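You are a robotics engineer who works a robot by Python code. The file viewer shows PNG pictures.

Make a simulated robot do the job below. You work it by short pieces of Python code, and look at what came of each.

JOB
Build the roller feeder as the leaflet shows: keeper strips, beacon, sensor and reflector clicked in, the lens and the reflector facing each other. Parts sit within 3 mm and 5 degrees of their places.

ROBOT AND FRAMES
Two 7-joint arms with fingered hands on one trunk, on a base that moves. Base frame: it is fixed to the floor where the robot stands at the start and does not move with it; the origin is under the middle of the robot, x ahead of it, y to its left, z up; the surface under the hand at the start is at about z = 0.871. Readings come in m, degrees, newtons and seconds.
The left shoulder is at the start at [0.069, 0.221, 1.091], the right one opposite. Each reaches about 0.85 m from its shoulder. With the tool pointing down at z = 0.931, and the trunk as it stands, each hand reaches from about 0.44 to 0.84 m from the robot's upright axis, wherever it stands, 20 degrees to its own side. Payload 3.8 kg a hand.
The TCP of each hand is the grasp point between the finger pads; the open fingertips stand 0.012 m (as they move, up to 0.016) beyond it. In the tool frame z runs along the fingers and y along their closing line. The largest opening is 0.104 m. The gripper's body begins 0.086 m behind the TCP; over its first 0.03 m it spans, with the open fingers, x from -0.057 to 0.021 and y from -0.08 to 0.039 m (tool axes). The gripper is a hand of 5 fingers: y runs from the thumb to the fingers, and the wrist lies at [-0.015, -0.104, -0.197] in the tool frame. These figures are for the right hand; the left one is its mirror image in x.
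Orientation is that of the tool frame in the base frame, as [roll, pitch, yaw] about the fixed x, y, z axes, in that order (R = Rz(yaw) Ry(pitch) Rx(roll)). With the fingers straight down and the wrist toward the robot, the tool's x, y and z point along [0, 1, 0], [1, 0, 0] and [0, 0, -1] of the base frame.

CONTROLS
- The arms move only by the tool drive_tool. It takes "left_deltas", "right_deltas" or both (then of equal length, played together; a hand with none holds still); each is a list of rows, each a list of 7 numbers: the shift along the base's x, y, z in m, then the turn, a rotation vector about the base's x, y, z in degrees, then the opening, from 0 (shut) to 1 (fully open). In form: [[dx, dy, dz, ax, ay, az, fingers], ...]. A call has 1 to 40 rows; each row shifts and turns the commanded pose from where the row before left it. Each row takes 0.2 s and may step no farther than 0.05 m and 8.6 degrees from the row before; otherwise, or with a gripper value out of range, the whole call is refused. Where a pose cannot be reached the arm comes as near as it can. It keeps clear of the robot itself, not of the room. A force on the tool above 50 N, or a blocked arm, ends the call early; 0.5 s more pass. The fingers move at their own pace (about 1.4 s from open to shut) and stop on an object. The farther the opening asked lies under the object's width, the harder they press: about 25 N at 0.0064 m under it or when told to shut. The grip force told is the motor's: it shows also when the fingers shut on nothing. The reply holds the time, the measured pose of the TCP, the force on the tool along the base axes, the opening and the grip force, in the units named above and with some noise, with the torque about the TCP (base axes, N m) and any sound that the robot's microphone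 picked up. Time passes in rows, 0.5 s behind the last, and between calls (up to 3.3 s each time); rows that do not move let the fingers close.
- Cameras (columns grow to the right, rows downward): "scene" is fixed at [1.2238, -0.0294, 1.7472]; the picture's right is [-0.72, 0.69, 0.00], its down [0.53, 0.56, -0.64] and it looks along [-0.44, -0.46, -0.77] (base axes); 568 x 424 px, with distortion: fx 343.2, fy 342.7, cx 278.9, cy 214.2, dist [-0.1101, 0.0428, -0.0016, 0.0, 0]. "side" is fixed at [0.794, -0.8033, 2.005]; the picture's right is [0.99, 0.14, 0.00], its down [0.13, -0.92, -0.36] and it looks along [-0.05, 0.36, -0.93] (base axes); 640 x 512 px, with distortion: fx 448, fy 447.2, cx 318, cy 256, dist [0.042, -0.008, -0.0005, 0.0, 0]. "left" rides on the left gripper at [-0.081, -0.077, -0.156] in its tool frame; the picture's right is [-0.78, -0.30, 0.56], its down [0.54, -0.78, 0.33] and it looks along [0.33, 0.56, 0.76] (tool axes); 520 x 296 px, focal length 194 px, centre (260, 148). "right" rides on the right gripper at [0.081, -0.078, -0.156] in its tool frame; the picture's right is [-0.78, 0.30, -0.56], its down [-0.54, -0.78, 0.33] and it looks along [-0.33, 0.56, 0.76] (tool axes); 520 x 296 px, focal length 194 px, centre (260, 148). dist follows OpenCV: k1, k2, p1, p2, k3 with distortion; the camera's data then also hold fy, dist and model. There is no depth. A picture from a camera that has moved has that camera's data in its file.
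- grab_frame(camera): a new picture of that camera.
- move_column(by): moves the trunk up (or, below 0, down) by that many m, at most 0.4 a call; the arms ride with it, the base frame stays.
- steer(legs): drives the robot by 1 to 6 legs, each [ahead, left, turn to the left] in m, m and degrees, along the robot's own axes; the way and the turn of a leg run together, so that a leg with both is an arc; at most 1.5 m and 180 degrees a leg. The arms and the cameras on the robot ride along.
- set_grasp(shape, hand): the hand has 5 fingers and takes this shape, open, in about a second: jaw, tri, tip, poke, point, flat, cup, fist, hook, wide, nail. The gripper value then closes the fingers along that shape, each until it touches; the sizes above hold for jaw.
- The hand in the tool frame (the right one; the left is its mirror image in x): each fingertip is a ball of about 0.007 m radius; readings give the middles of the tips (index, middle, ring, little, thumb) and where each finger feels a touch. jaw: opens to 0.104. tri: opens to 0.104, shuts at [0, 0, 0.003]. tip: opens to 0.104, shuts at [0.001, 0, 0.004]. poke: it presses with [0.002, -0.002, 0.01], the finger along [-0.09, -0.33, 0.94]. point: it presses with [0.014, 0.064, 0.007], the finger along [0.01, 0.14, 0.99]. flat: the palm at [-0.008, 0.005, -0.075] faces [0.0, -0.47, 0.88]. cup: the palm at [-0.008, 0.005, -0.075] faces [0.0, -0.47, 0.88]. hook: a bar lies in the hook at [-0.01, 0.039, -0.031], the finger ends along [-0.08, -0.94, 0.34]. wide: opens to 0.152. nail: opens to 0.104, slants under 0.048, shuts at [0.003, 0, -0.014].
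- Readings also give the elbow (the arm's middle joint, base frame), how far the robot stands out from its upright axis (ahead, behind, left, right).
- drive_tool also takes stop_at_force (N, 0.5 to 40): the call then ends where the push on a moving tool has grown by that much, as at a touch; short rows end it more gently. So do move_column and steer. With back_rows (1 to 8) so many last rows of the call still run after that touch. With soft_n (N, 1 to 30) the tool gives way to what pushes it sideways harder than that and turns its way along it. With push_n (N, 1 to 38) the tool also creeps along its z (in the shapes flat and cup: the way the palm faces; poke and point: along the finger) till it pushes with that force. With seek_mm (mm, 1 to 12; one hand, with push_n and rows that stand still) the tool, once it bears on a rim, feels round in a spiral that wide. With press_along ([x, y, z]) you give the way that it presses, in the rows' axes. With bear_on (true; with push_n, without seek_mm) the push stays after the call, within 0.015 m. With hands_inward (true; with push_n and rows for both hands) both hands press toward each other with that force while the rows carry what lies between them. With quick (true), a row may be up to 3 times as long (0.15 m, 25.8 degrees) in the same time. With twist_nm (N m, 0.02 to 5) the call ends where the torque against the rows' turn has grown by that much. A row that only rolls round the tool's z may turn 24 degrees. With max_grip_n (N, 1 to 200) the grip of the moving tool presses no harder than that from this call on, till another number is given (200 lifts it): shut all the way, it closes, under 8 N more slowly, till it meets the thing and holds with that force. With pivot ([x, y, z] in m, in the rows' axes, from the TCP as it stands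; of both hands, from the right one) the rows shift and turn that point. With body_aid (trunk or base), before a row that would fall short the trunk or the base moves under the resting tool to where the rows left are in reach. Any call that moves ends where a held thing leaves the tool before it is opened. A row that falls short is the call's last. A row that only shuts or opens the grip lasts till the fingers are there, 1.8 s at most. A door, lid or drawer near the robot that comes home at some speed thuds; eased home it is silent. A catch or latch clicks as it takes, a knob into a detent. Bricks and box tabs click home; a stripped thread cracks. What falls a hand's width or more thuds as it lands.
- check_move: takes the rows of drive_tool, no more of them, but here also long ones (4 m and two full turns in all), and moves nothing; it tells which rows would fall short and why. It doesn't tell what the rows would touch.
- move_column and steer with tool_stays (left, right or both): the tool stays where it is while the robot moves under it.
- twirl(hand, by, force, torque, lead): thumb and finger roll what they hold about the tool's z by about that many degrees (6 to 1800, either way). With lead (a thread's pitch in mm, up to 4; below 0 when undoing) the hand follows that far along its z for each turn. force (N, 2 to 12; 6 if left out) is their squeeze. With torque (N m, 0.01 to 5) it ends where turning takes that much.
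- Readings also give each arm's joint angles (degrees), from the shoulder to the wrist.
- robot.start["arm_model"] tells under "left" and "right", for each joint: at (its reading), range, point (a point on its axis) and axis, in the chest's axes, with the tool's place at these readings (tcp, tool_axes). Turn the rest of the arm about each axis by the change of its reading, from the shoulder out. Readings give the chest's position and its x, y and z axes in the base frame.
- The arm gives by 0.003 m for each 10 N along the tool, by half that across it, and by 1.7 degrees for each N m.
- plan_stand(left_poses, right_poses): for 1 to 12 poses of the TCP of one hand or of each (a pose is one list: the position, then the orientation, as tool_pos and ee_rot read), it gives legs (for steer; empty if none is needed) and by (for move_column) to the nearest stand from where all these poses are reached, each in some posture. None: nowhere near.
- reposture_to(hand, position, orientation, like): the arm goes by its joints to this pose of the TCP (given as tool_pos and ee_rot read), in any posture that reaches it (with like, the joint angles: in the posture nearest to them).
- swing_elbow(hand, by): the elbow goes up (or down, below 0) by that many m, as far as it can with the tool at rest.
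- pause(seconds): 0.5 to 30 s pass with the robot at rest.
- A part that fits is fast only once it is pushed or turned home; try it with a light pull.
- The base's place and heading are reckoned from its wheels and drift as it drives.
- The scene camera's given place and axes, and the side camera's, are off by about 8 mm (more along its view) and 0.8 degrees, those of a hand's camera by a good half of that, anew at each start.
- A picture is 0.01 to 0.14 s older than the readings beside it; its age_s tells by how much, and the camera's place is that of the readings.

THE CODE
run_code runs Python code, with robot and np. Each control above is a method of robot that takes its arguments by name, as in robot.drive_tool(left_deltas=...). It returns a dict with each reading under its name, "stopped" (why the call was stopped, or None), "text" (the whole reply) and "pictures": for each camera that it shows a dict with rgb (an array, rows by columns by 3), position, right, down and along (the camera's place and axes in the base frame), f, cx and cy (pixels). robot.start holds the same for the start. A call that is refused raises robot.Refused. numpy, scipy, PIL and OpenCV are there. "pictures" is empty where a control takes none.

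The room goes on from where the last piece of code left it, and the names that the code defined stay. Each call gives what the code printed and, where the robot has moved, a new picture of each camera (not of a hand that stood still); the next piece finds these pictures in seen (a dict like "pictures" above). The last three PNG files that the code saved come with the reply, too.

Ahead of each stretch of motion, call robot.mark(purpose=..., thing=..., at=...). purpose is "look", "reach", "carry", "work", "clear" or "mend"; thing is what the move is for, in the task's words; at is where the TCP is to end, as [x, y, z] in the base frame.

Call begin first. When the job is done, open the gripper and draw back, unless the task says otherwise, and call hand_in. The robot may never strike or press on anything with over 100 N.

Request:
begin()

```text
The code runs in /workdir/runs/start0.
clock: 0.0
left_tool_pos: [0.4912, -0.0668, 1.2111]
left_ee_rot: [180.0, 0.0, 90.1]
left_wrist_force: [0.5, 0.2, 0.6]
left_wrist_torque: [0.0, -0.02, -0.02]
left_width: 0.1036
left_grasp_force: 0.1
left_shape: jaw
left_fingertips: [[-0.006, 0.058, 0.0028], [0.0107, 0.0593, 0.0044], [0.0284, 0.06, 0.0003], [0.043, 0.0569, -0.0192], [0.0, -0.0599, 0.002]]
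left_joint angles: [122.6, 2.0, -57.4, 75.8, 64.1, -115.2, 63.2]
left_elbow: [0.3381, 0.2071, 1.211]
right_tool_pos: [0.3849, -0.4582, 1.1857]
right_ee_rot: [180.0, 0.0, 90.0]
right_wrist_force: [0.8, -0.2, -0.7]
right_wrist_torque: [-0.01, -0.03, 0.02]
right_width: 0.1037
right_grasp_force: 0.2
right_shape: jaw
right_fingertips: [[0.0056, 0.0587, 0.0037], [-0.0106, 0.0593, 0.0037], [-0.0276, 0.0585, 0.0], [-0.0426, 0.0575, -0.0193], [0.0002, -0.0585, 0.0022]]
right_joint angles: [34.2, 91.3, 30.8, 101.4, 94.6, -105.5, 12.5]
right_elbow: [0.0834, -0.5133, 1.1221]
trunk travel left (down, up): [-0.175, 0.281]
robot x, y, heading: [0.0037, 0.001, -0.1]
stands out: [0.569, 0.322, 0.295, 0.57]
chest position: [0.0296, 0.0005, 1.0999]
chest axes: [[0.9785, 0.0, -0.2062], [0.0, 1.0, 0.0001], [0.2062, -0.0001, 0.9785]]
at 0 s; pictures: scene, right, left, side
```

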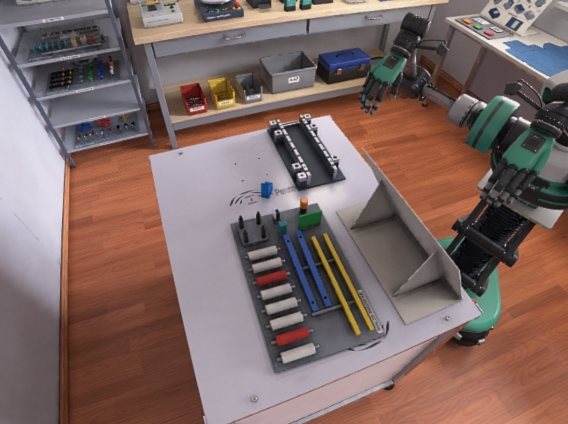

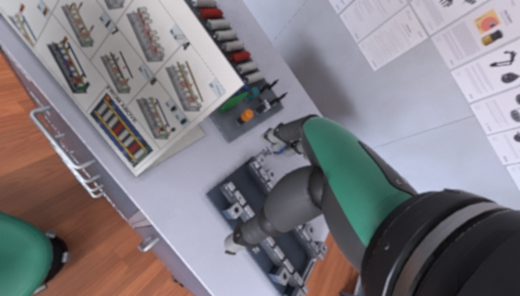

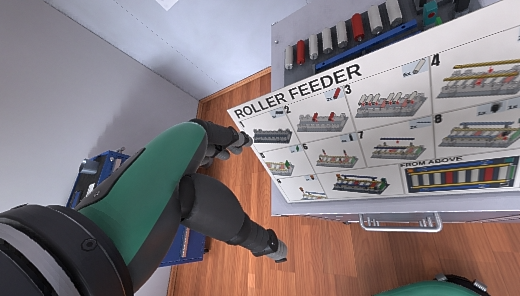

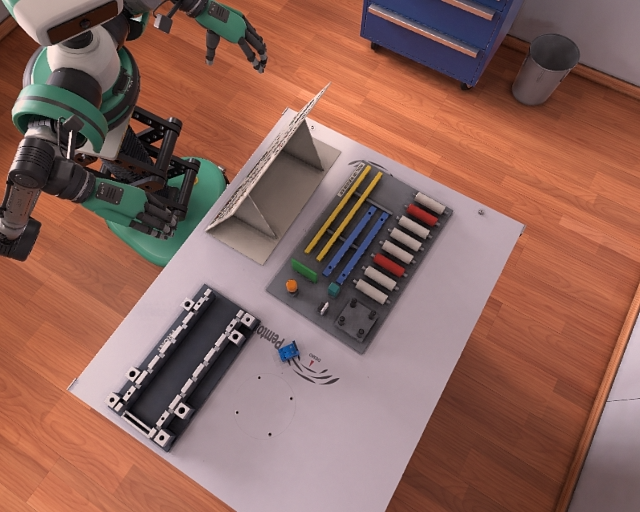

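```python
import numpy as np, cv2, os
from PIL import Image
print(robot.start.keys())
P=robot.start['pictures']
for k,v in P.items():
    print(k,{a:(b if a!='rgb' else b.shape) for a,b in v.items()})
print(robot.start['arm_model'])
print(os.listdir('.'))
def save(im,name,s=3,box=None):
    if box is not None:
        x0,y0,x1,y1=box; im=im[y0:y1,x0:x1]
    im=cv2.resize(im,None,fx=s,fy=s,interpolation=cv2.INTER_CUBIC)
    Image.fromarray(im).save(name)
save(P['left']['rgb'],'a.png',5,(220,30,520,230))
save(P['right']['rgb'],'b.png',5,(0,0,330,200))
```

```text
dict_keys(['stopped', 'text', 'clock', 'left_tool_pos', 'left_ee_rot', 'left_wrist_force', 'left_wrist_torque', 'left_width', 'left_grasp_force', 'left_shape', 'left_fingertips', 'left_joint angles', 'left_elbow', 'right_tool_pos', 'right_ee_rot', 'right_wrist_force', 'right_wrist_torque', 'right_width', 'right_grasp_force', 'right_shape', 'right_fingertips', 'right_joint angles', 'right_elbow', 'trunk travel left (down, up)', 'robot x, y, heading', 'stands out', 'chest position', 'chest axes', 'pictures', 'arm_model'])
scene {'position': array([ 1.2238, -0.0294,  1.7472]), 'right': array([-0.7215,  0.6924,  0.    ]), 'down': array([ 0.5343,  0.5568, -0.6359]), 'along': array([-0.4403, -0.4588, -0.7718]), 'f': 343.2, 'cx': 278.9, 'cy': 214.2, 'fy': 342.7, 'dist': array([-0.1101,  0.0428, -0.0016,  0.    ,  0.    ]), 'model': 'radial', 'age_s': 0.047, 'rgb': (424, 568, 3)}
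right {'position': array([ 0.3078, -0.3758,  1.3403]), 'right': array([ 0.2957, -0.7772,  0.5555]), 'down': array([-0.7772, -0.5339, -0.3332]), 'along': array([ 0.5555, -0.3331, -0.7619]), 'f': 194.3, 'cx': 260.0, 'cy': 148.0, 'age_s': 0.044, 'rgb': (296, 520, 3)}
left {'position': array([ 0.4159, -0.1481,  1.366 ]), 'right': array([-0.2962, -0.7774, -0.555 ]), 'down': array([-0.7782,  0.5333, -0.3317]), 'along': array([ 0.5538,  0.3337, -0.7629]), 'f': 194.3, 'cx': 260.0, 'cy': 148.0, 'age_s': 0.051, 'rgb': (296, 520, 3)}
side {'position': array([ 0.794 , -0.8033,  2.005 ]), 'right': array([0.9895, 0.1443, 0.    ]), 'down': array([ 0.1346, -0.9233, -0.3597]), 'along': array([-0.0519,  0.356 , -0.9331]), 'f': 448.0, 'cx': 318.0, 'cy': 256.0, 'fy': 447.2, 'dist': array([ 0.042 , -0.008 , -0.0005,  0.    ,  0.    ]), 'model': 'radial', 'age_s': 0.049, 'rgb': (512, 640, 3)}
{'left': {'at': [122.64, 2.01, -57.43, 75.83, 64.1, -115.17, 63.24], 'range': [[-66.0, 170.0], [-23.0, 147.0], [-147.0, 147.0], [2.0, 144.0], [-164.0, 164.0], [-115.0, 115.0], [-172.0, 172.0]], 'point': [[0.0397, 0.1522, 0.0002], [0.0397, 0.2213, 0.0002], [0.1134, 0.2243, 0.0474], [0.2775, 0.2066, 0.1715], [0.2982, 0.1289, 0.2452], [0.2867, -0.0513, 0.3761], [0.3281, -0.0513, 0.34]], 'axis': [[0.0, -1.0, 0.0001], [-0.5396, 0.0001, 0.8419], [-0.8414, -0.035, -0.5393], [0.4706, -0.5381, -0.6993], [0.0516, 0.8079, -0.587], [-0.5868, -0.4511, -0.6724], [-0.7533, -0.0004, 0.6577]], 'slides': [False, False, False, False, False, False, False], 'tcp': [0.4295, -0.0663, 0.2046], 'tool_axes': [[-0.001, 1.0, -0.0005], [0.9786, 0.001, 0.2058], [0.2058, -0.0003, -0.9786]]}, 'right': {'at': [34.24, 91.3, 30.78, 101.4, 94.56, -105.53, 12.52], 'range': [[-66.0, 170.0], [-23.0, 147.0], [-147.0, 147.0], [2.0, 144.0], [-164.0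, 164.0], [-115.0, 115.0], [-172.0, 172.0]], 'point': [[0.0397, -0.1519, 0.0002], [0.0397, -0.2209, 0.0002], [0.0386, -0.3085, 0.0019], [0.0484, -0.5125, 0.0325], [0.0942, -0.5195, 0.1313], [0.1871, -0.4729, 0.3286], [0.2286, -0.4729, 0.2924]], 'axis': [[0.0, -1.0, 0.0001], [-0.8266, -0.0001, -0.5628], [-0.0128, -0.9997, 0.0188], [-0.9064, 0.0195, 0.422], [0.4165, 0.209, 0.8848], [0.1428, -0.9762, 0.1633], [0.7536, 0.0003, -0.6574]], 'slides': [False, False, False, False, False, False, False], 'tcp': [0.33, -0.4579, 0.1571], 'tool_axes': [[-0.0004, 1.0, 0.0], [0.9785, 0.0004, 0.2062], [0.2062, 0.0001, -0.9785]]}}
['now.json', '.link', '.new', '.mark', '.shown', 'printed.txt', 'pics']
at 0 s; pictures: a.png, b.png
```

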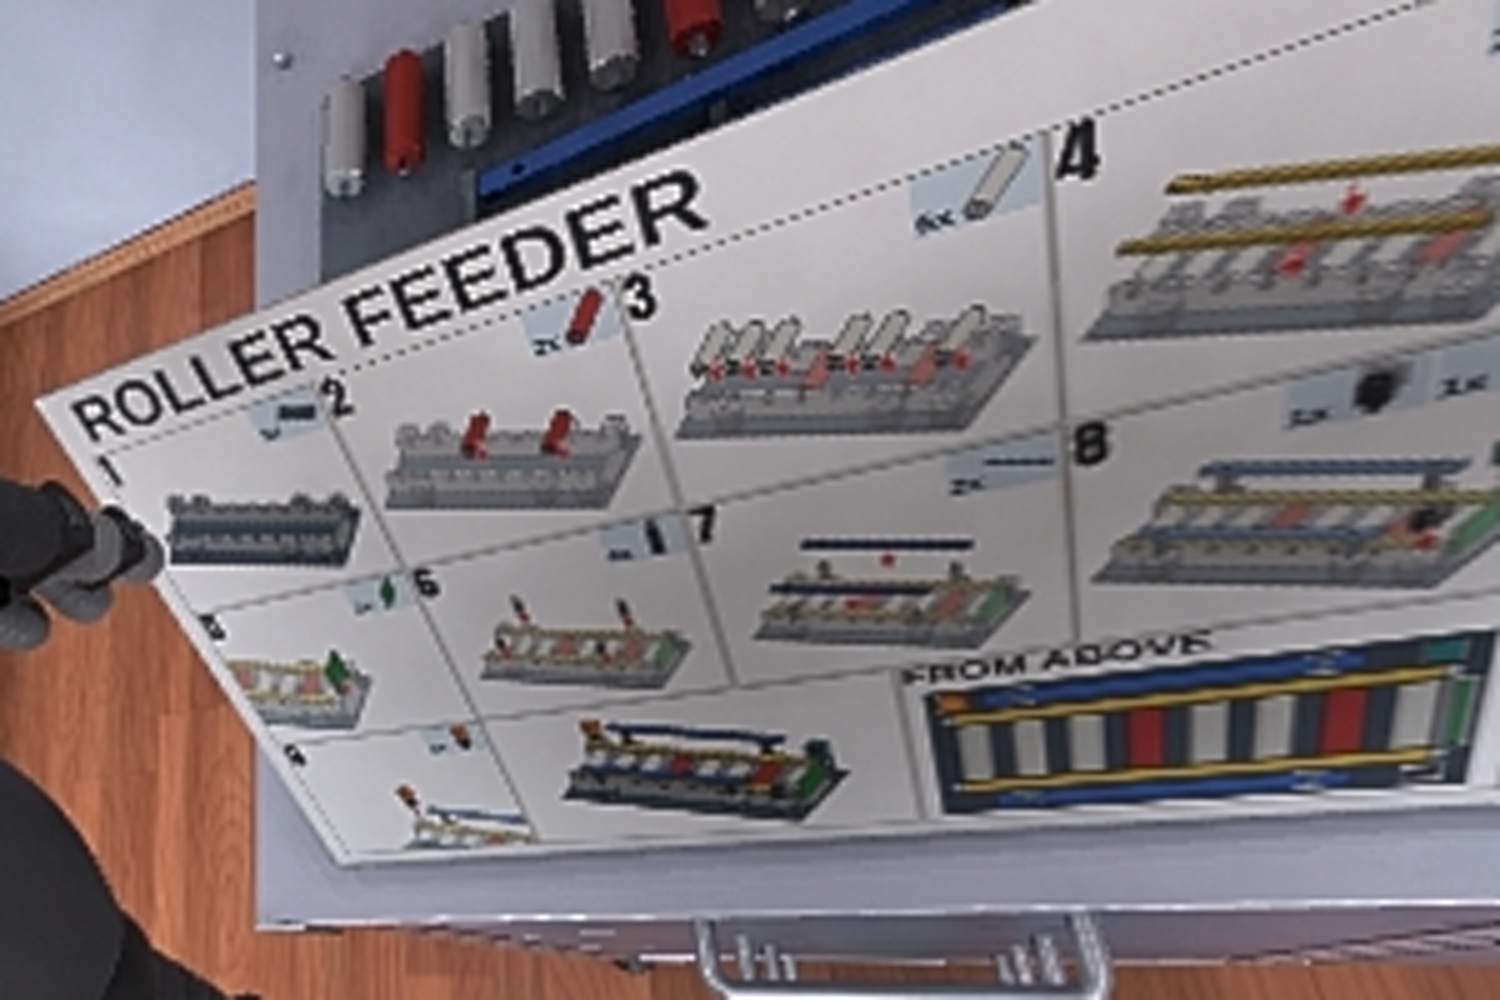

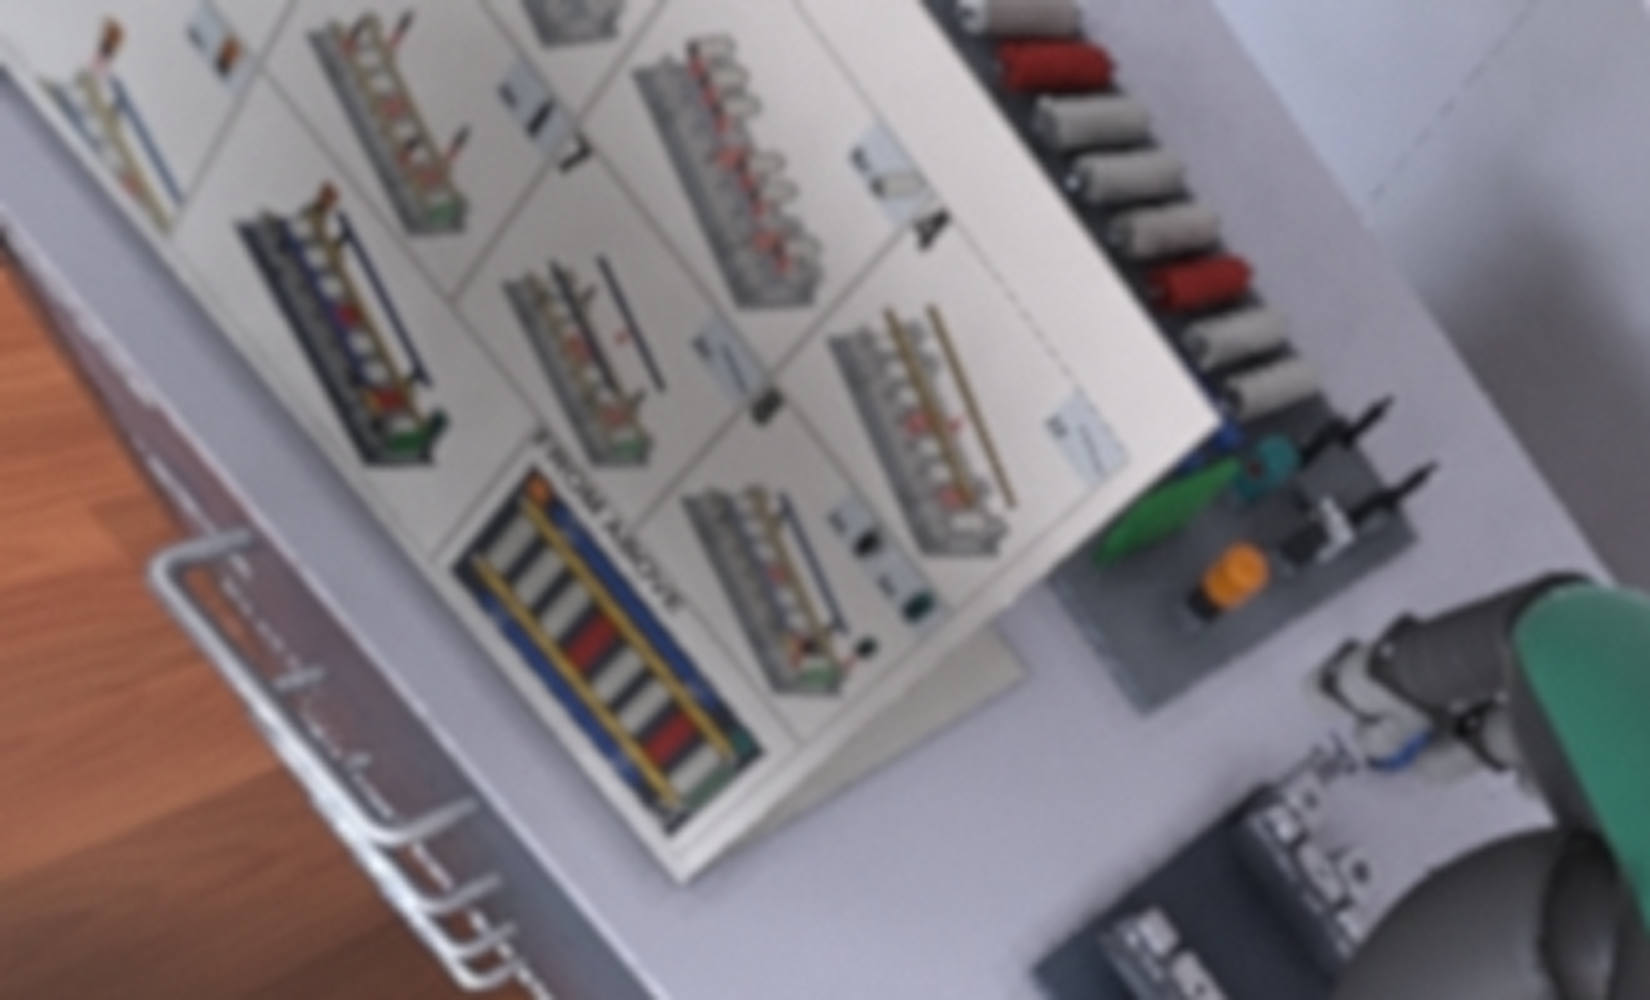

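```python
def grab(cam,n=6):
    ims=[];d=None
    for i in range(n):
        r=robot.grab_frame(camera=cam)
        d=r['pictures'][cam]
        ims.append(d['rgb'].astype(np.float32))
    d=dict(d); d['rgb']=np.clip(np.mean(ims,0)+.5,0,255).astype(np.uint8); d['f32']=np.mean(ims,0)
    return d
S0={c:grab(c,8) for c in ['scene','side','left','right']}
save(S0['side']['rgb'],'a.png',7,(90,270,290,460))
save(S0['side']['rgb'],'b.png',7,(255,150,465,365))
save(S0['scene']['rgb'],'c.png',8,(220,190,400,380))
```

```text
at 0 s; pictures: a.png, b.png, c.png
```

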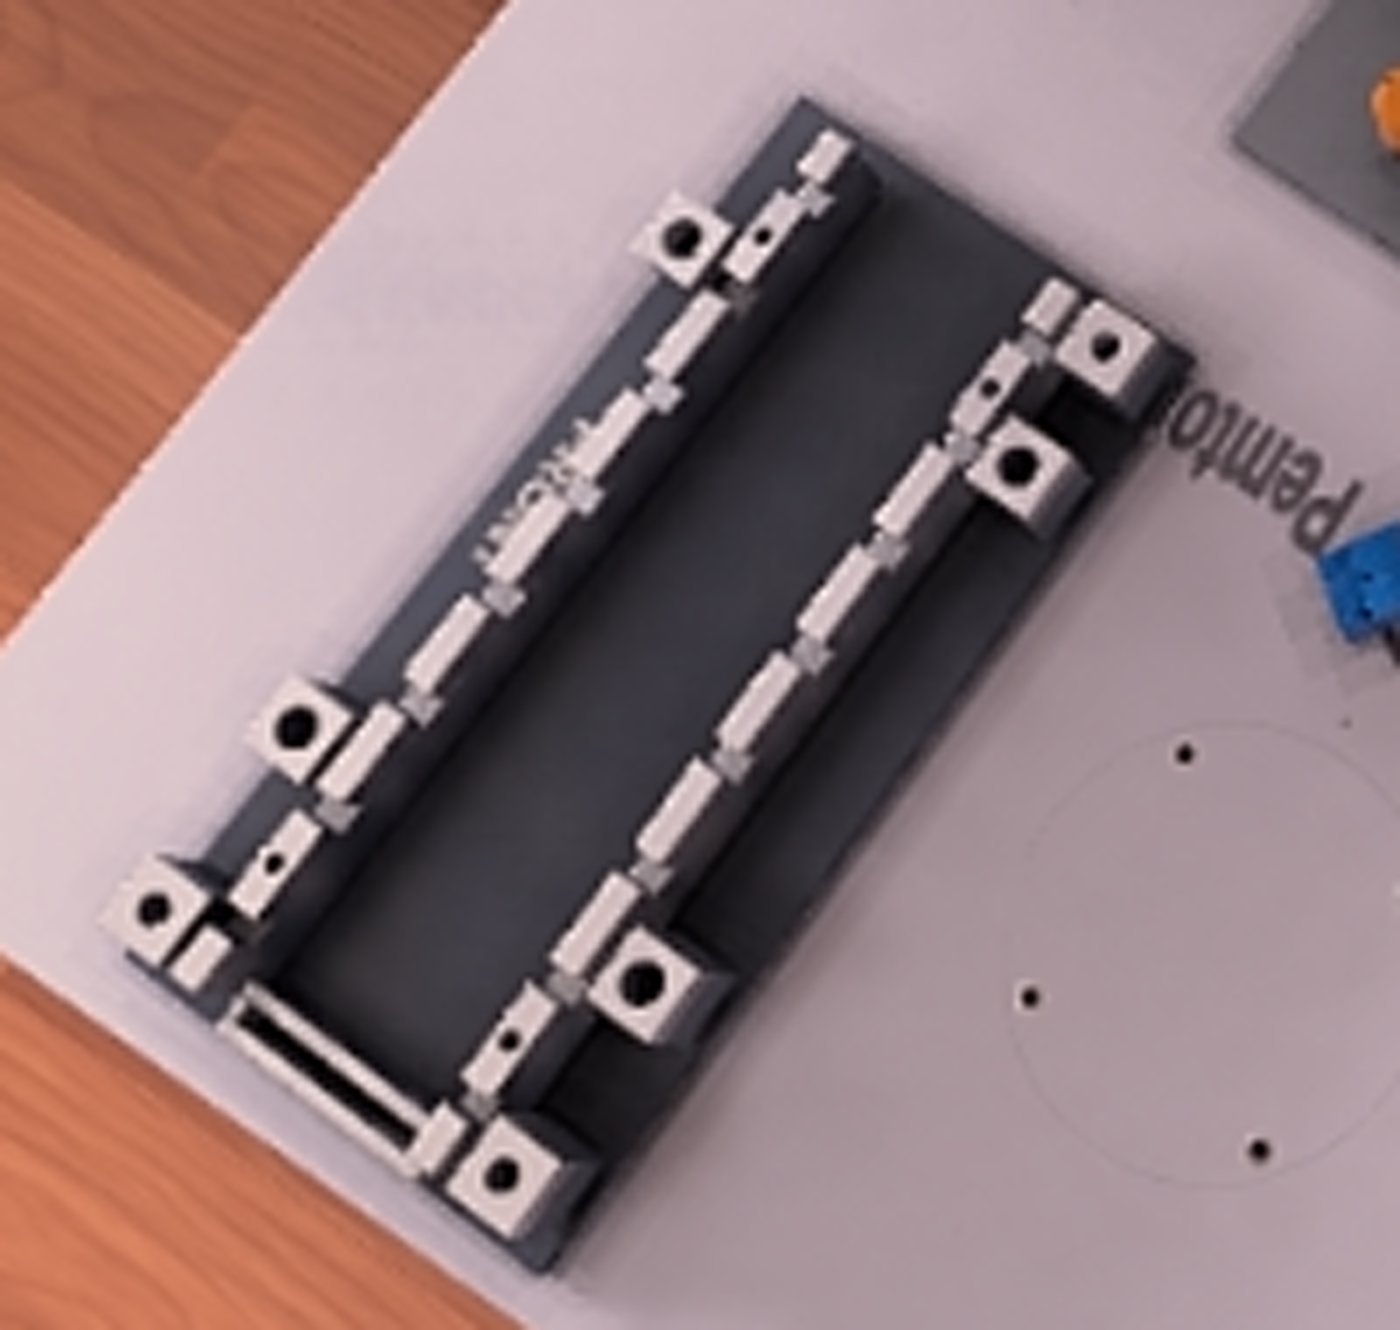

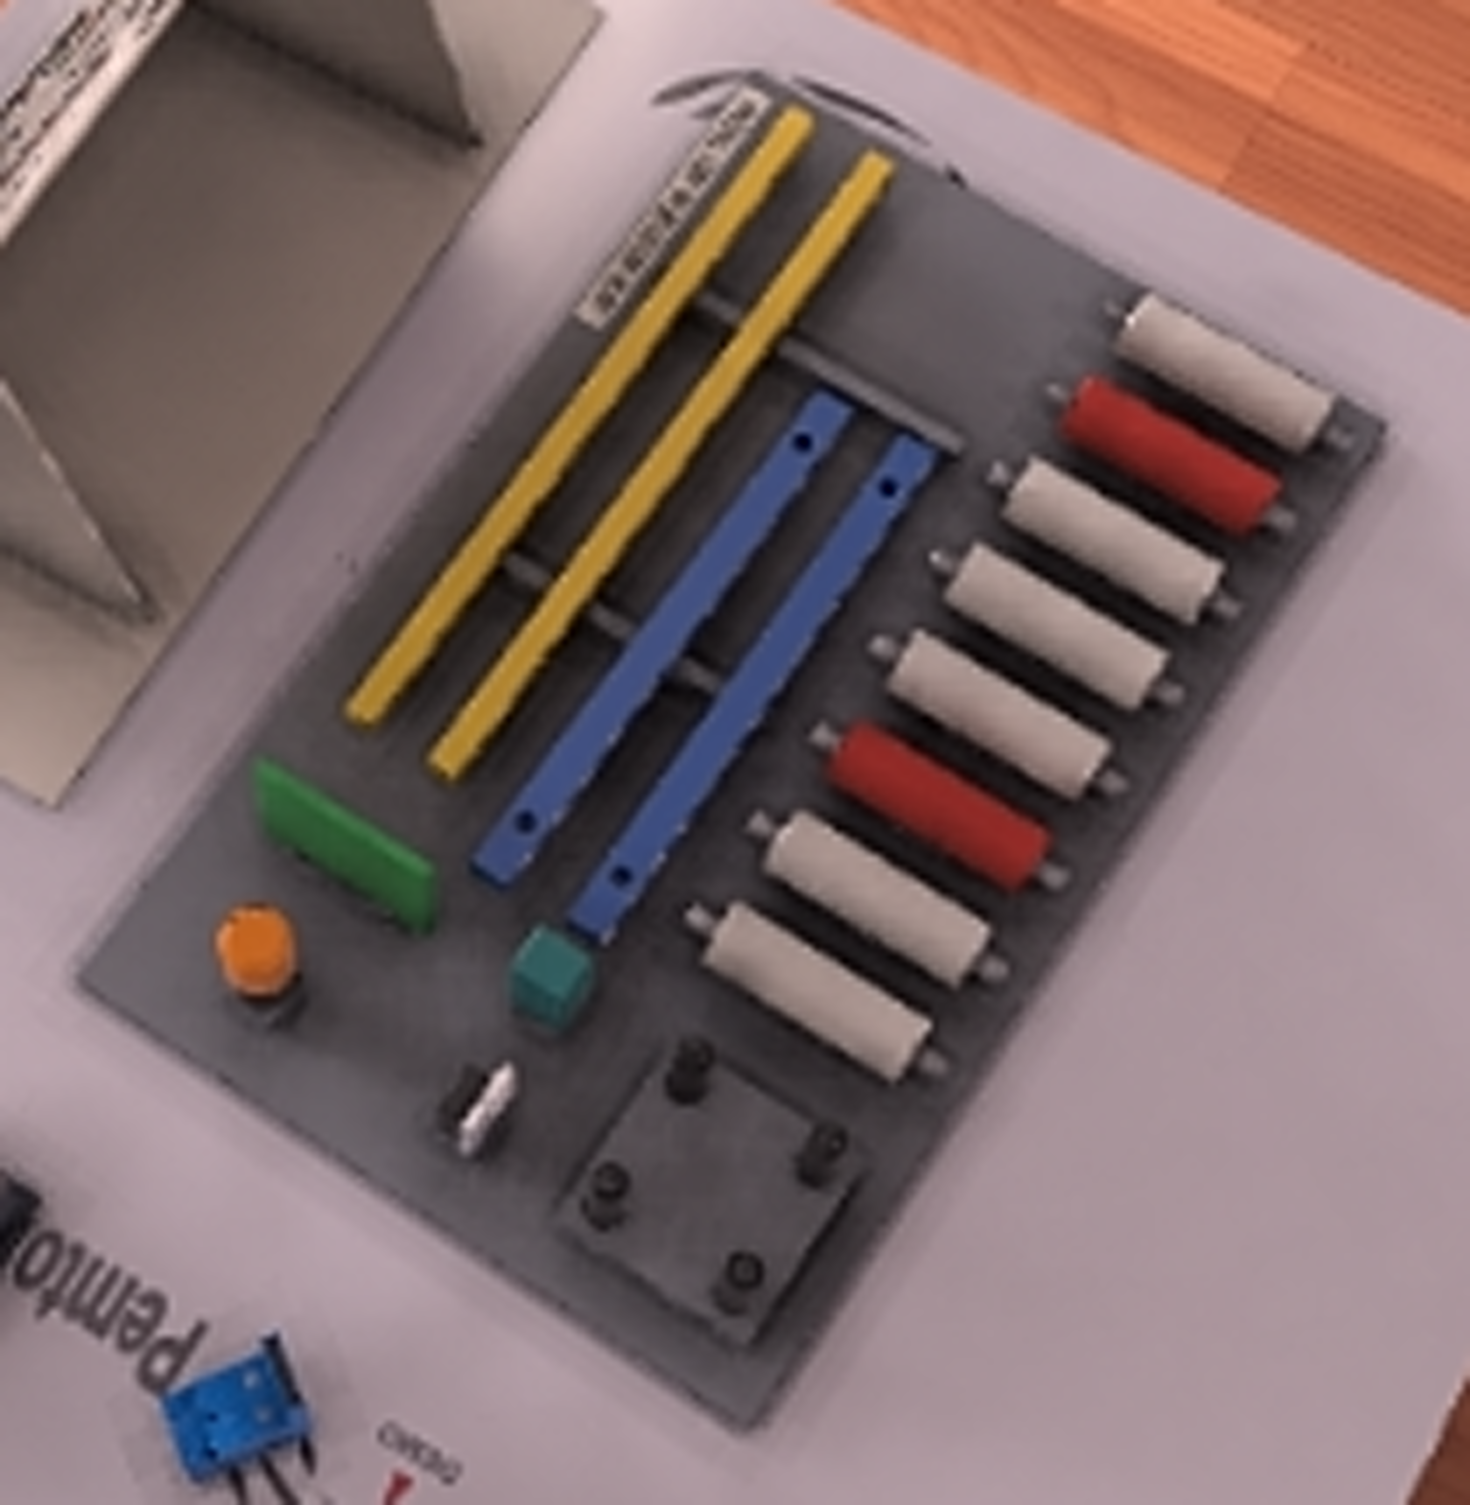

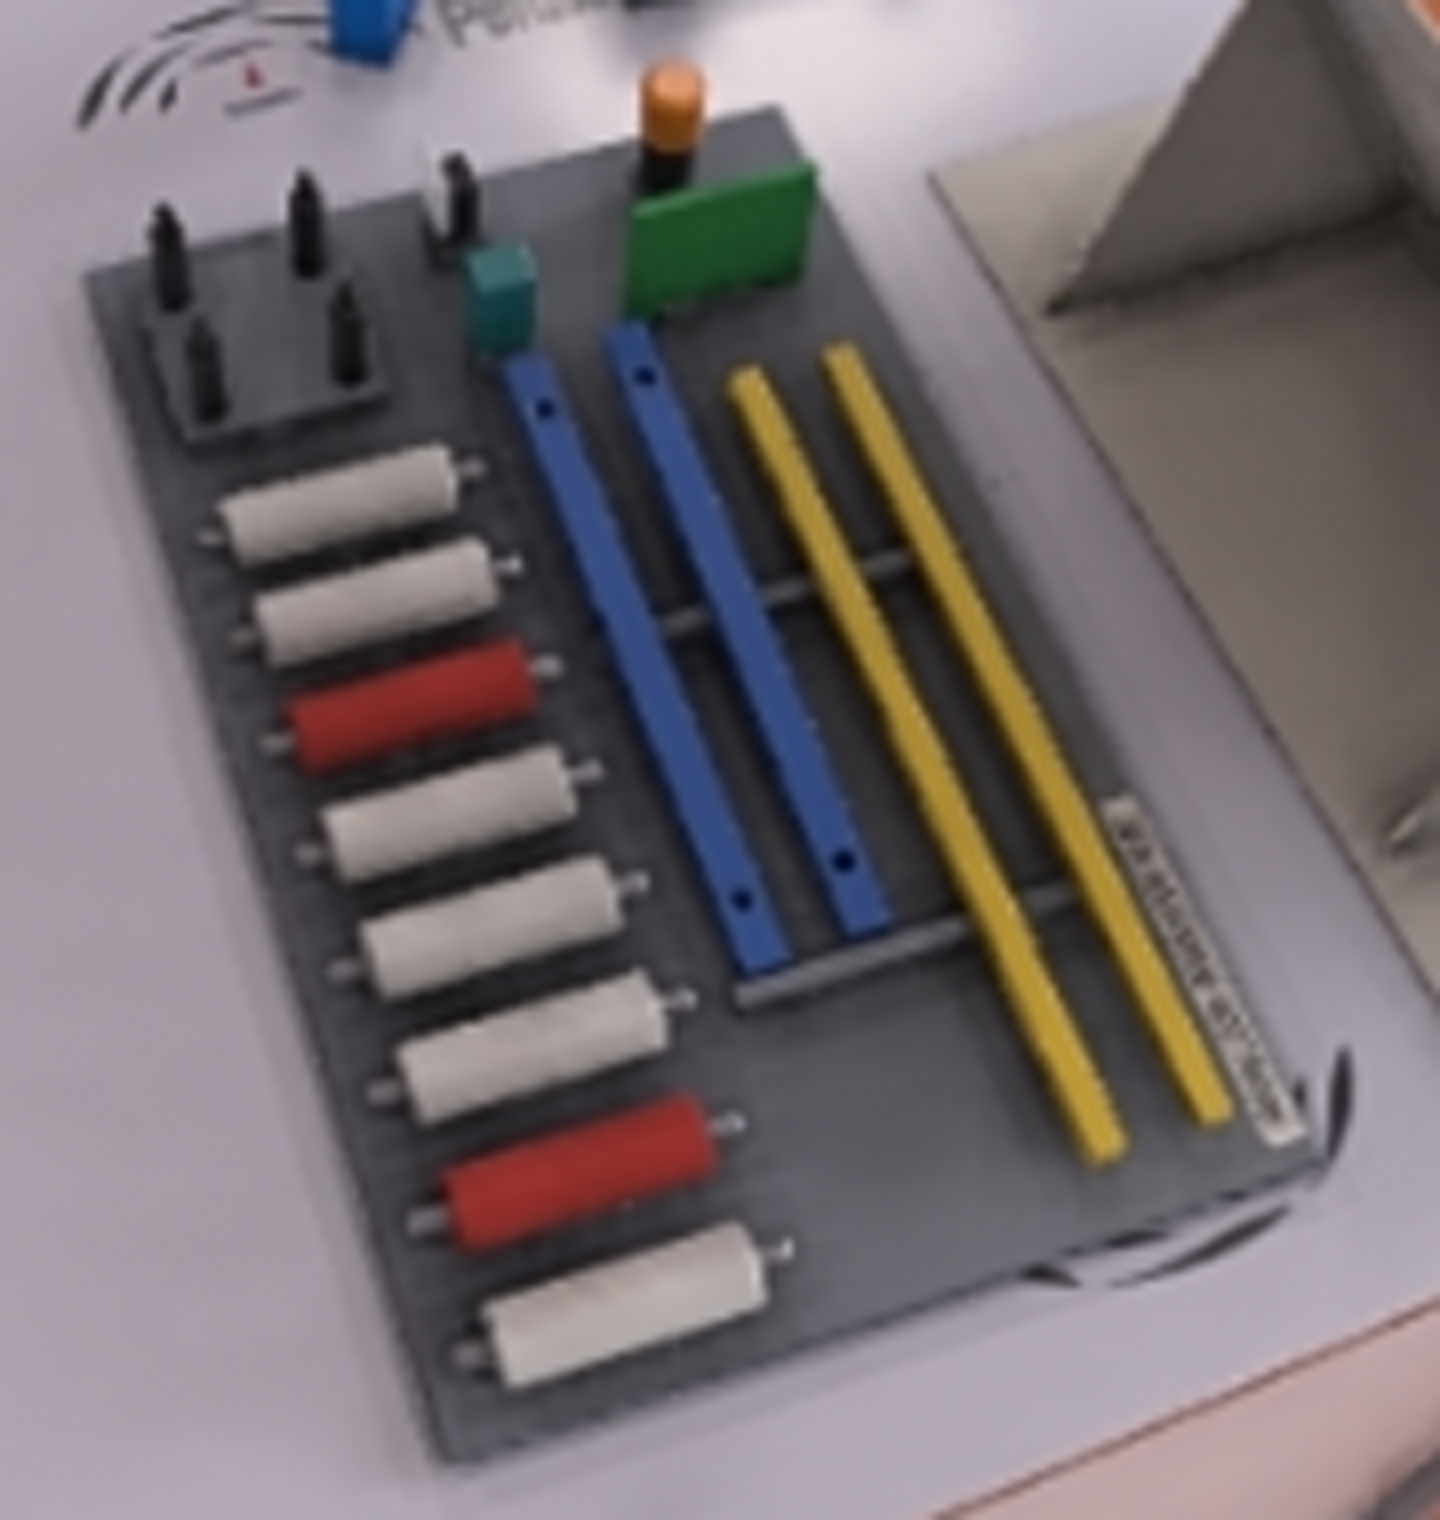

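```python
def proj(c,X):
    X=np.atleast_2d(np.asarray(X,float))-c['position']
    x=X@c['right']/(X@c['along']); y=X@c['down']/(X@c['along'])
    if 'dist' in c and c['dist'] is not None:
        k1,k2,p1,p2,k3=c['dist']; r2=x*x+y*y; k=1+k1*r2+k2*r2**2+k3*r2**3
        x,y=x*k+2*p1*x*y+p2*(r2+2*x*x), y*k+p1*(r2+2*y*y)+2*p2*x*y
    return np.stack([c['cx']+c['f']*x,c['cy']+c.get('fy',c['f'])*y],-1)
def ray(c,uv):
    uv=np.atleast_2d(np.asarray(uv,float))
    K=np.array([[c['f'],0,c['cx']],[0,c.get('fy',c['f']),c['cy']],[0,0,1]])
    D=np.array(c['dist'],float) if c.get('dist') is not None else np.zeros(5)
    n=cv2.undistortPointsIter(uv.reshape(-1,1,2),K,D,None,None,(3,50,1e-9)).reshape(-1,2)
    d=n[:,:1]*c['right']+n[:,1:]*c['down']+c['along']
    return d/np.linalg.norm(d,axis=1,keepdims=True)
def onz(c,uv,z):
    d=ray(c,uv); t=(z-c['position'][2])/d[:,2]
    return c['position']+d*t[:,None]
def tri(obs):
    A=np.zeros((3,3));b=np.zeros(3)
    for c,uv in obs:
        d=ray(c,uv)[0]; M=np.eye(3)-np.outer(d,d); A+=M; b+=M@c['position']
    X=np.linalg.solve(A,b)
    return X,[np.round(proj(c,X)[0]-uv,2) for c,uv in obs]
def plane(c,O,U,V,w,h,res):
    u,v=np.meshgrid(np.arange(int(w/res))*res,np.arange(int(h/res))*res)
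    X=np.array(O)+u[...,None]*np.array(U)+v[...,None]*np.array(V)
    p=proj(c,X.reshape(-1,3)).reshape(u.shape+(2,)).astype(np.float32)
    return cv2.remap(c['rgb'],p[...,0],p[...,1],cv2.INTER_CUBIC)
save(S0['scene']['rgb'],'a.png',13,(255,105,365,205))
# leaflet rectification from left camera
im=S0['left']['rgb']
save(im,'b.png',10,(385,40,520,205))
save(S0['right']['rgb'],'c.png',9,(80,50,240,185))
```

```text
at 0 s; pictures: a.png, b.png, c.png
```

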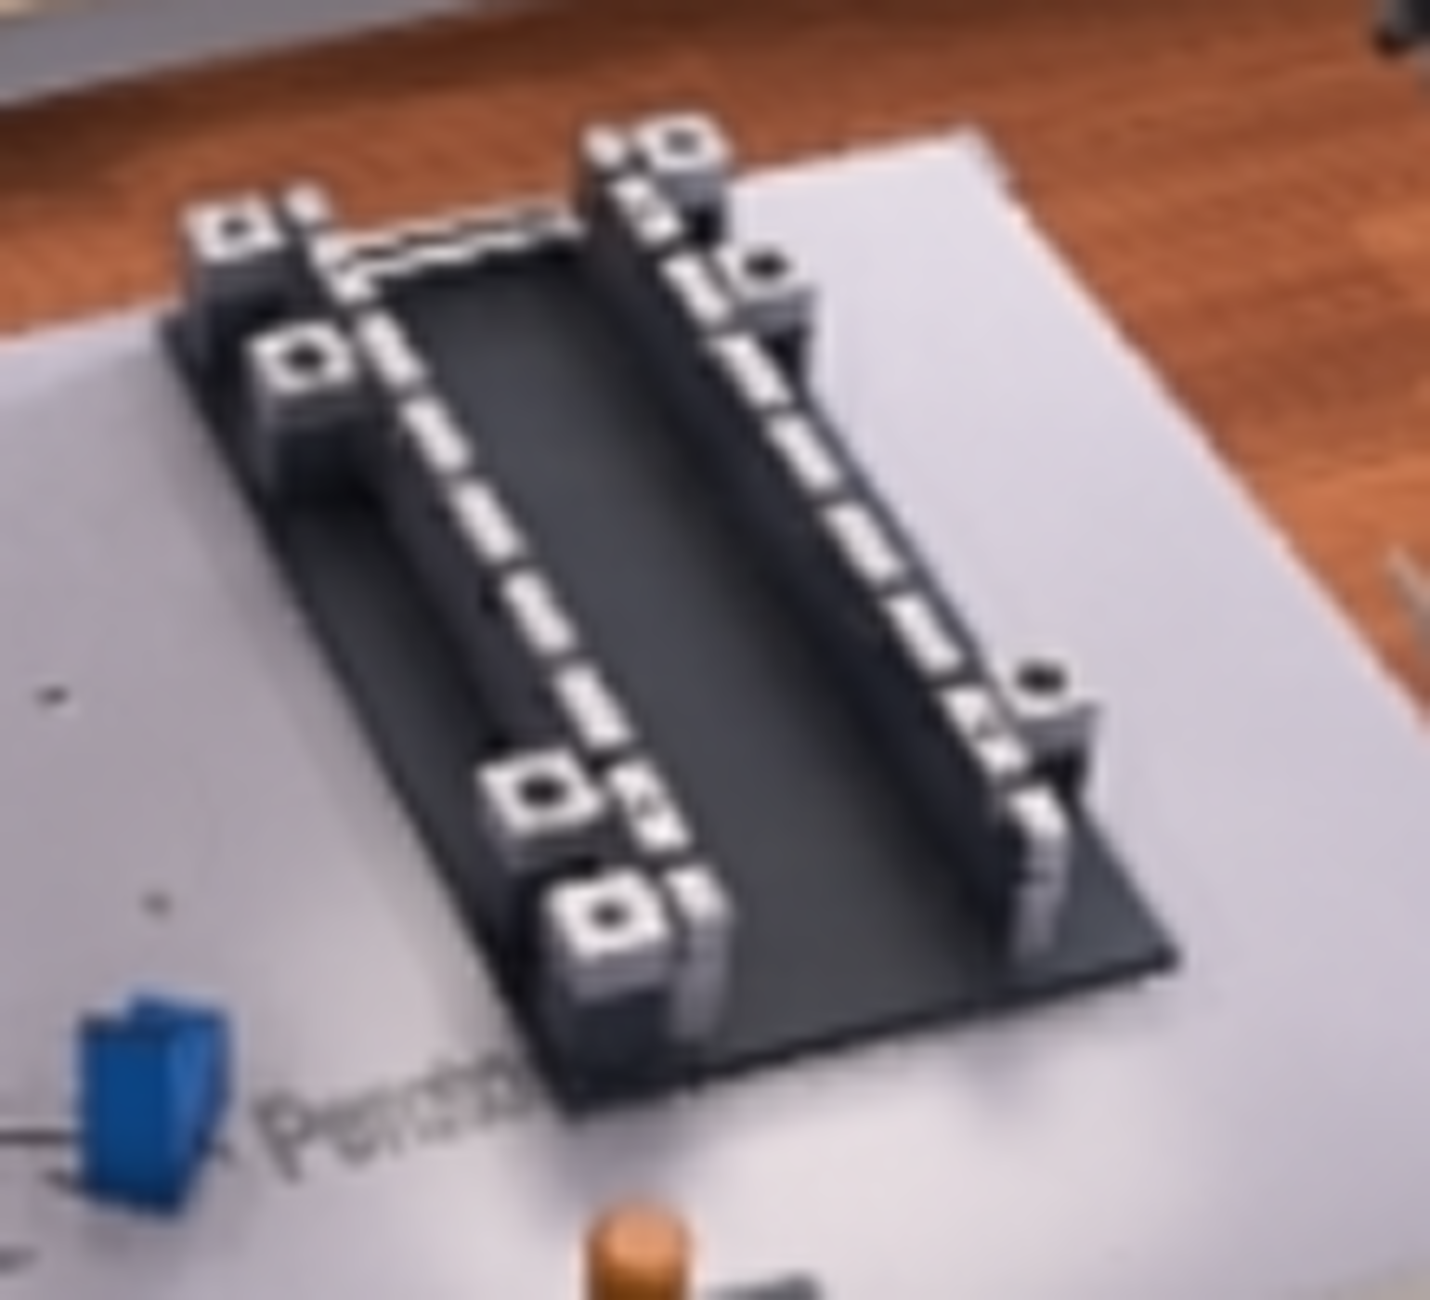

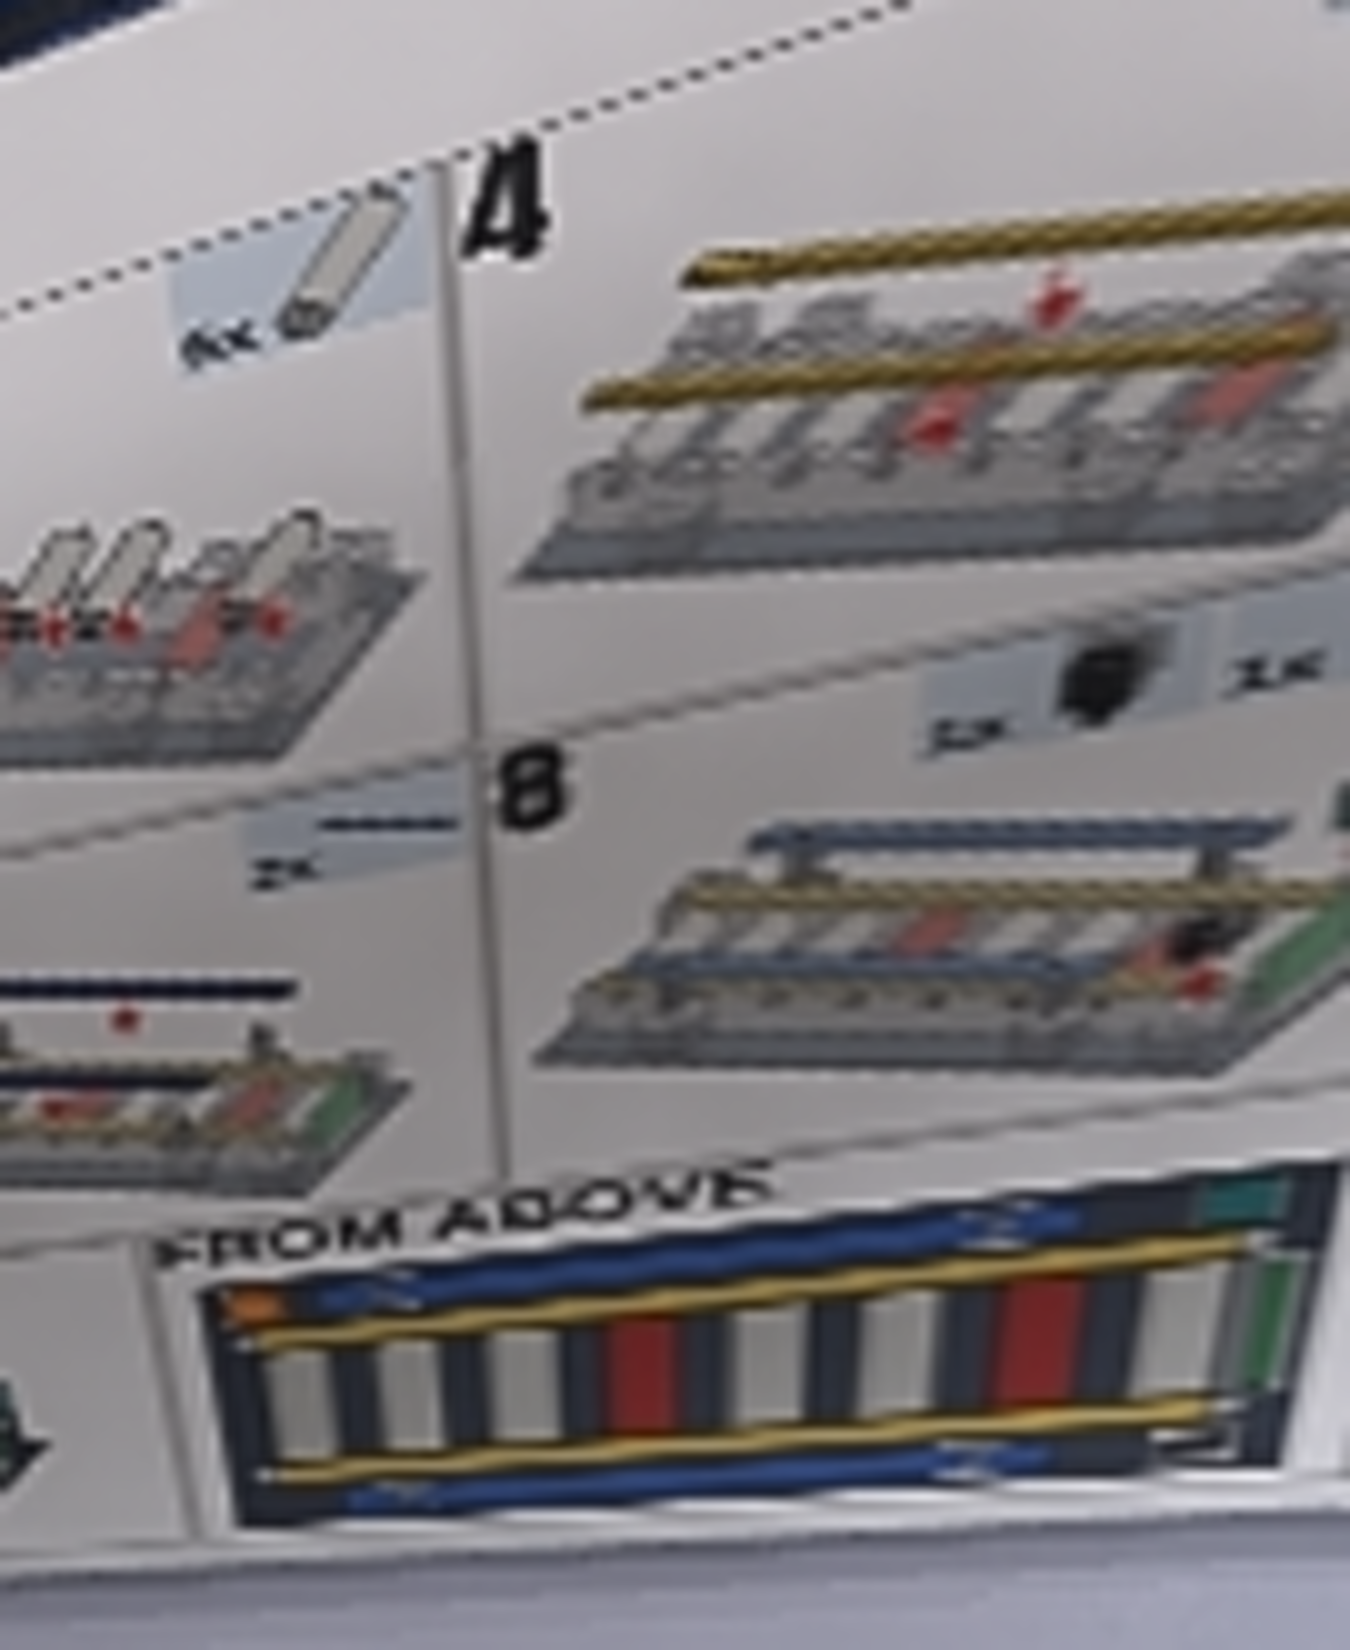

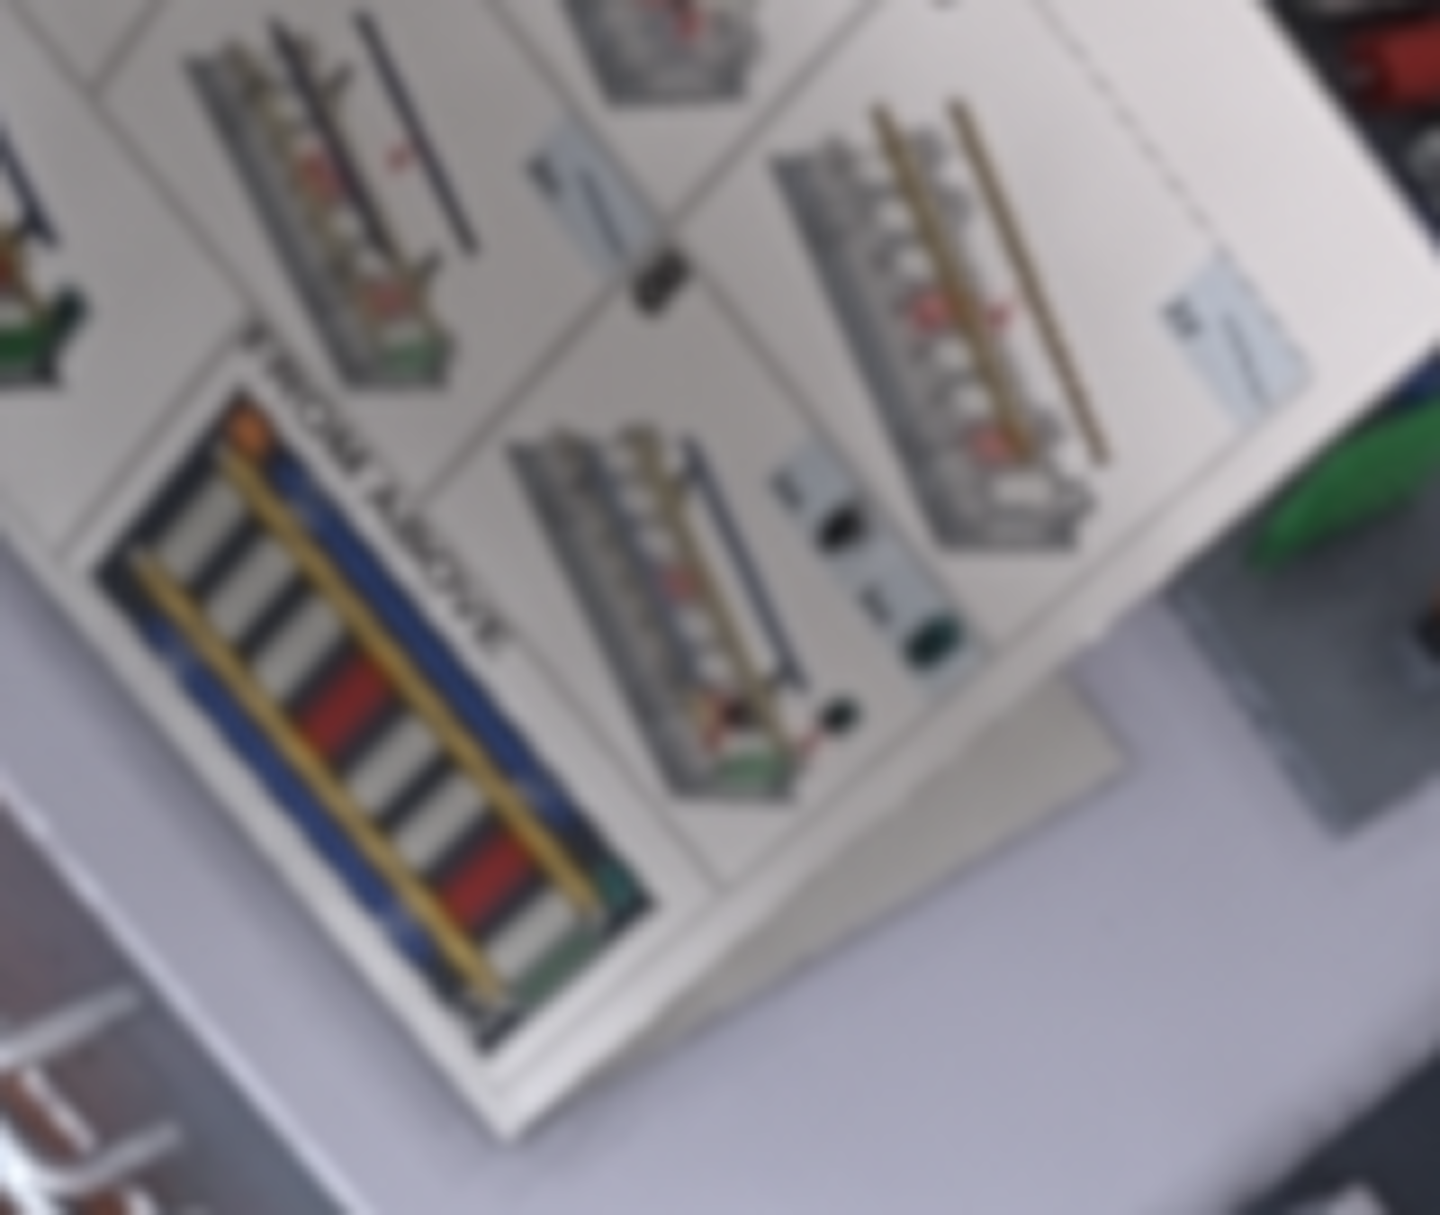

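```python
np.set_printoptions(precision=4,suppress=True,linewidth=160)
def px(p,s,off): return np.array(off)+(np.array(p,float)+.5)/s-.5
sd=lambda p:px(p,7,(90,270)); sc=lambda p:px(p,13,(255,105))
sd2=lambda p:px(p,7,(255,150)); sc2=lambda p:px(p,8,(220,190))
F={'postFL':(sd((682,238)),sc((1042,678))),
'postFR':(sd((297,727)),sc((766,265))),
'refl':(sd((153,909)),sc((682,142))),
'beac':(sd((1104,346)),sc((608,915))),
'postBL':(sd((1017,467)),sc((541,790))),
'postBR':(sd((644,984)),sc((305,358))),
'sens':(sd((500,1175)),sc((235,227))),
'kFL':(sd((762,236)),sc((985,728))),
'kFR':(sd((274,862)),sc((643,208))),
'kBL':(sd((989,387)),sc((648,805))),
'kBR':(sd((509,1041)),sc((338,265))),
'r1a':(sd2((802,441)),sc2((843,861))),
'r1b':(sd2((526,822)),sc2((645,374))),
'r2a':(sd2((888,486)),sc2((742,898))),
'r2b':(sd2((622,875)),sc2((545,407))),
'beacTop':(sd2((255,940)),sc2((673,82))),
'sensTop':(sd2((550,957)),sc2((501,263))),
'trayC1':(sd2((77,972)),sc2((778,105))),
'trayC2':(sd2((748,1428)),sc2((84,275))),
'trayC3':(sd2((1385,425)),sc2((445,1465))),
'dot1':(sd((1185,753)),sc((157,903))),
'dot2':(sd((1030,997)),sc((52,695))),
}
T0={}
for k,(a,b) in F.items():
    X,r=tri([(S0['side'],a),(S0['scene'],b)]); T0[k]=X; print(k,X,r)
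for c in ['side','scene']:
    im=plane(S0[c],[0.2,0.25,0.875],[1,0,0],[0,-1,0],1.05,1.25,0.001)
    Image.fromarray(im).save(c+'.png')
```

```text
postFL [ 0.435  -0.5652  0.9375] [array([-0.25, -0.31]), array([-0.26,  0.14])]
postFR [ 0.3524 -0.7439  0.9391] [array([-0.48, -0.52]), array([-0.39,  0.19])]
refl [ 0.3242 -0.805   0.9394] [array([-0.51, -0.54]), array([-0.39,  0.19])]
beac [ 0.5887 -0.5824  0.938 ] [array([-0.11, -0.15]), array([-0.13,  0.07])]
postBL [ 0.5678 -0.6276  0.9385] [array([-0.21, -0.24]), array([-0.21,  0.1 ])]
postBR [ 0.4853 -0.8059  0.9399] [array([-0.46, -0.49]), array([-0.37,  0.15])]
sens [ 0.4563 -0.8666  0.941 ] [array([-0.37, -0.41]), array([-0.29,  0.13])]
kFL [ 0.4633 -0.5613  0.9393] [array([-0.12, -0.17]), array([-0.14,  0.09])]
kFR [ 0.36   -0.7865  0.942 ] [array([-0.13, -0.18]), array([-0.12,  0.08])]
kBL [ 0.553  -0.6024  0.9405] [array([-0.18, -0.22]), array([-0.19,  0.1 ])]
kBR [ 0.4493 -0.8285  0.9435] [array([-0.27, -0.31]), array([-0.22,  0.11])]
r1a [ 0.853  -0.2373  0.9041] [array([0.12, 0.09]), array([ 0.16, -0.03])]
r1b [ 0.7672 -0.4153  0.9221] [array([-0.23, -0.24]), array([-0.27,  0.1 ])]
r2a [ 0.8877 -0.2519  0.9045] [array([ 0.  , -0.01]), array([0.01, 0.01])]
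r2b [ 0.8044 -0.4305  0.922 ] [array([-0.28, -0.27]), array([-0.31,  0.11])]
beacTop [ 0.6807 -0.486   0.9603] [array([-0.19, -0.21]), array([-0.21,  0.09])]
sensTop [ 0.7836 -0.4743  0.9493] [array([-0.04, -0.06]), array([-0.04,  0.04])]
trayC1 [ 0.6103 -0.4869  0.8911] [array([-0.09, -0.13]), array([-0.11,  0.07])]
trayC2 [ 0.8745 -0.6171  0.8903] [array([-0.05, -0.07]), array([-0.04,  0.03])]
trayC3 [ 1.0805 -0.1907  0.8905] [array([0.16, 0.1 ]), array([ 0.24, -0.07])]
dot1 [ 0.6351 -0.7077  0.8863] [array([-0.2 , -0.22]), array([-0.18,  0.08])]
dot2 [ 0.599  -0.7926  0.8868] [array([-0.28, -0.3 ]), array([-0.24,  0.1 ])]
at 0 s; pictures: side.png, scene.png
```

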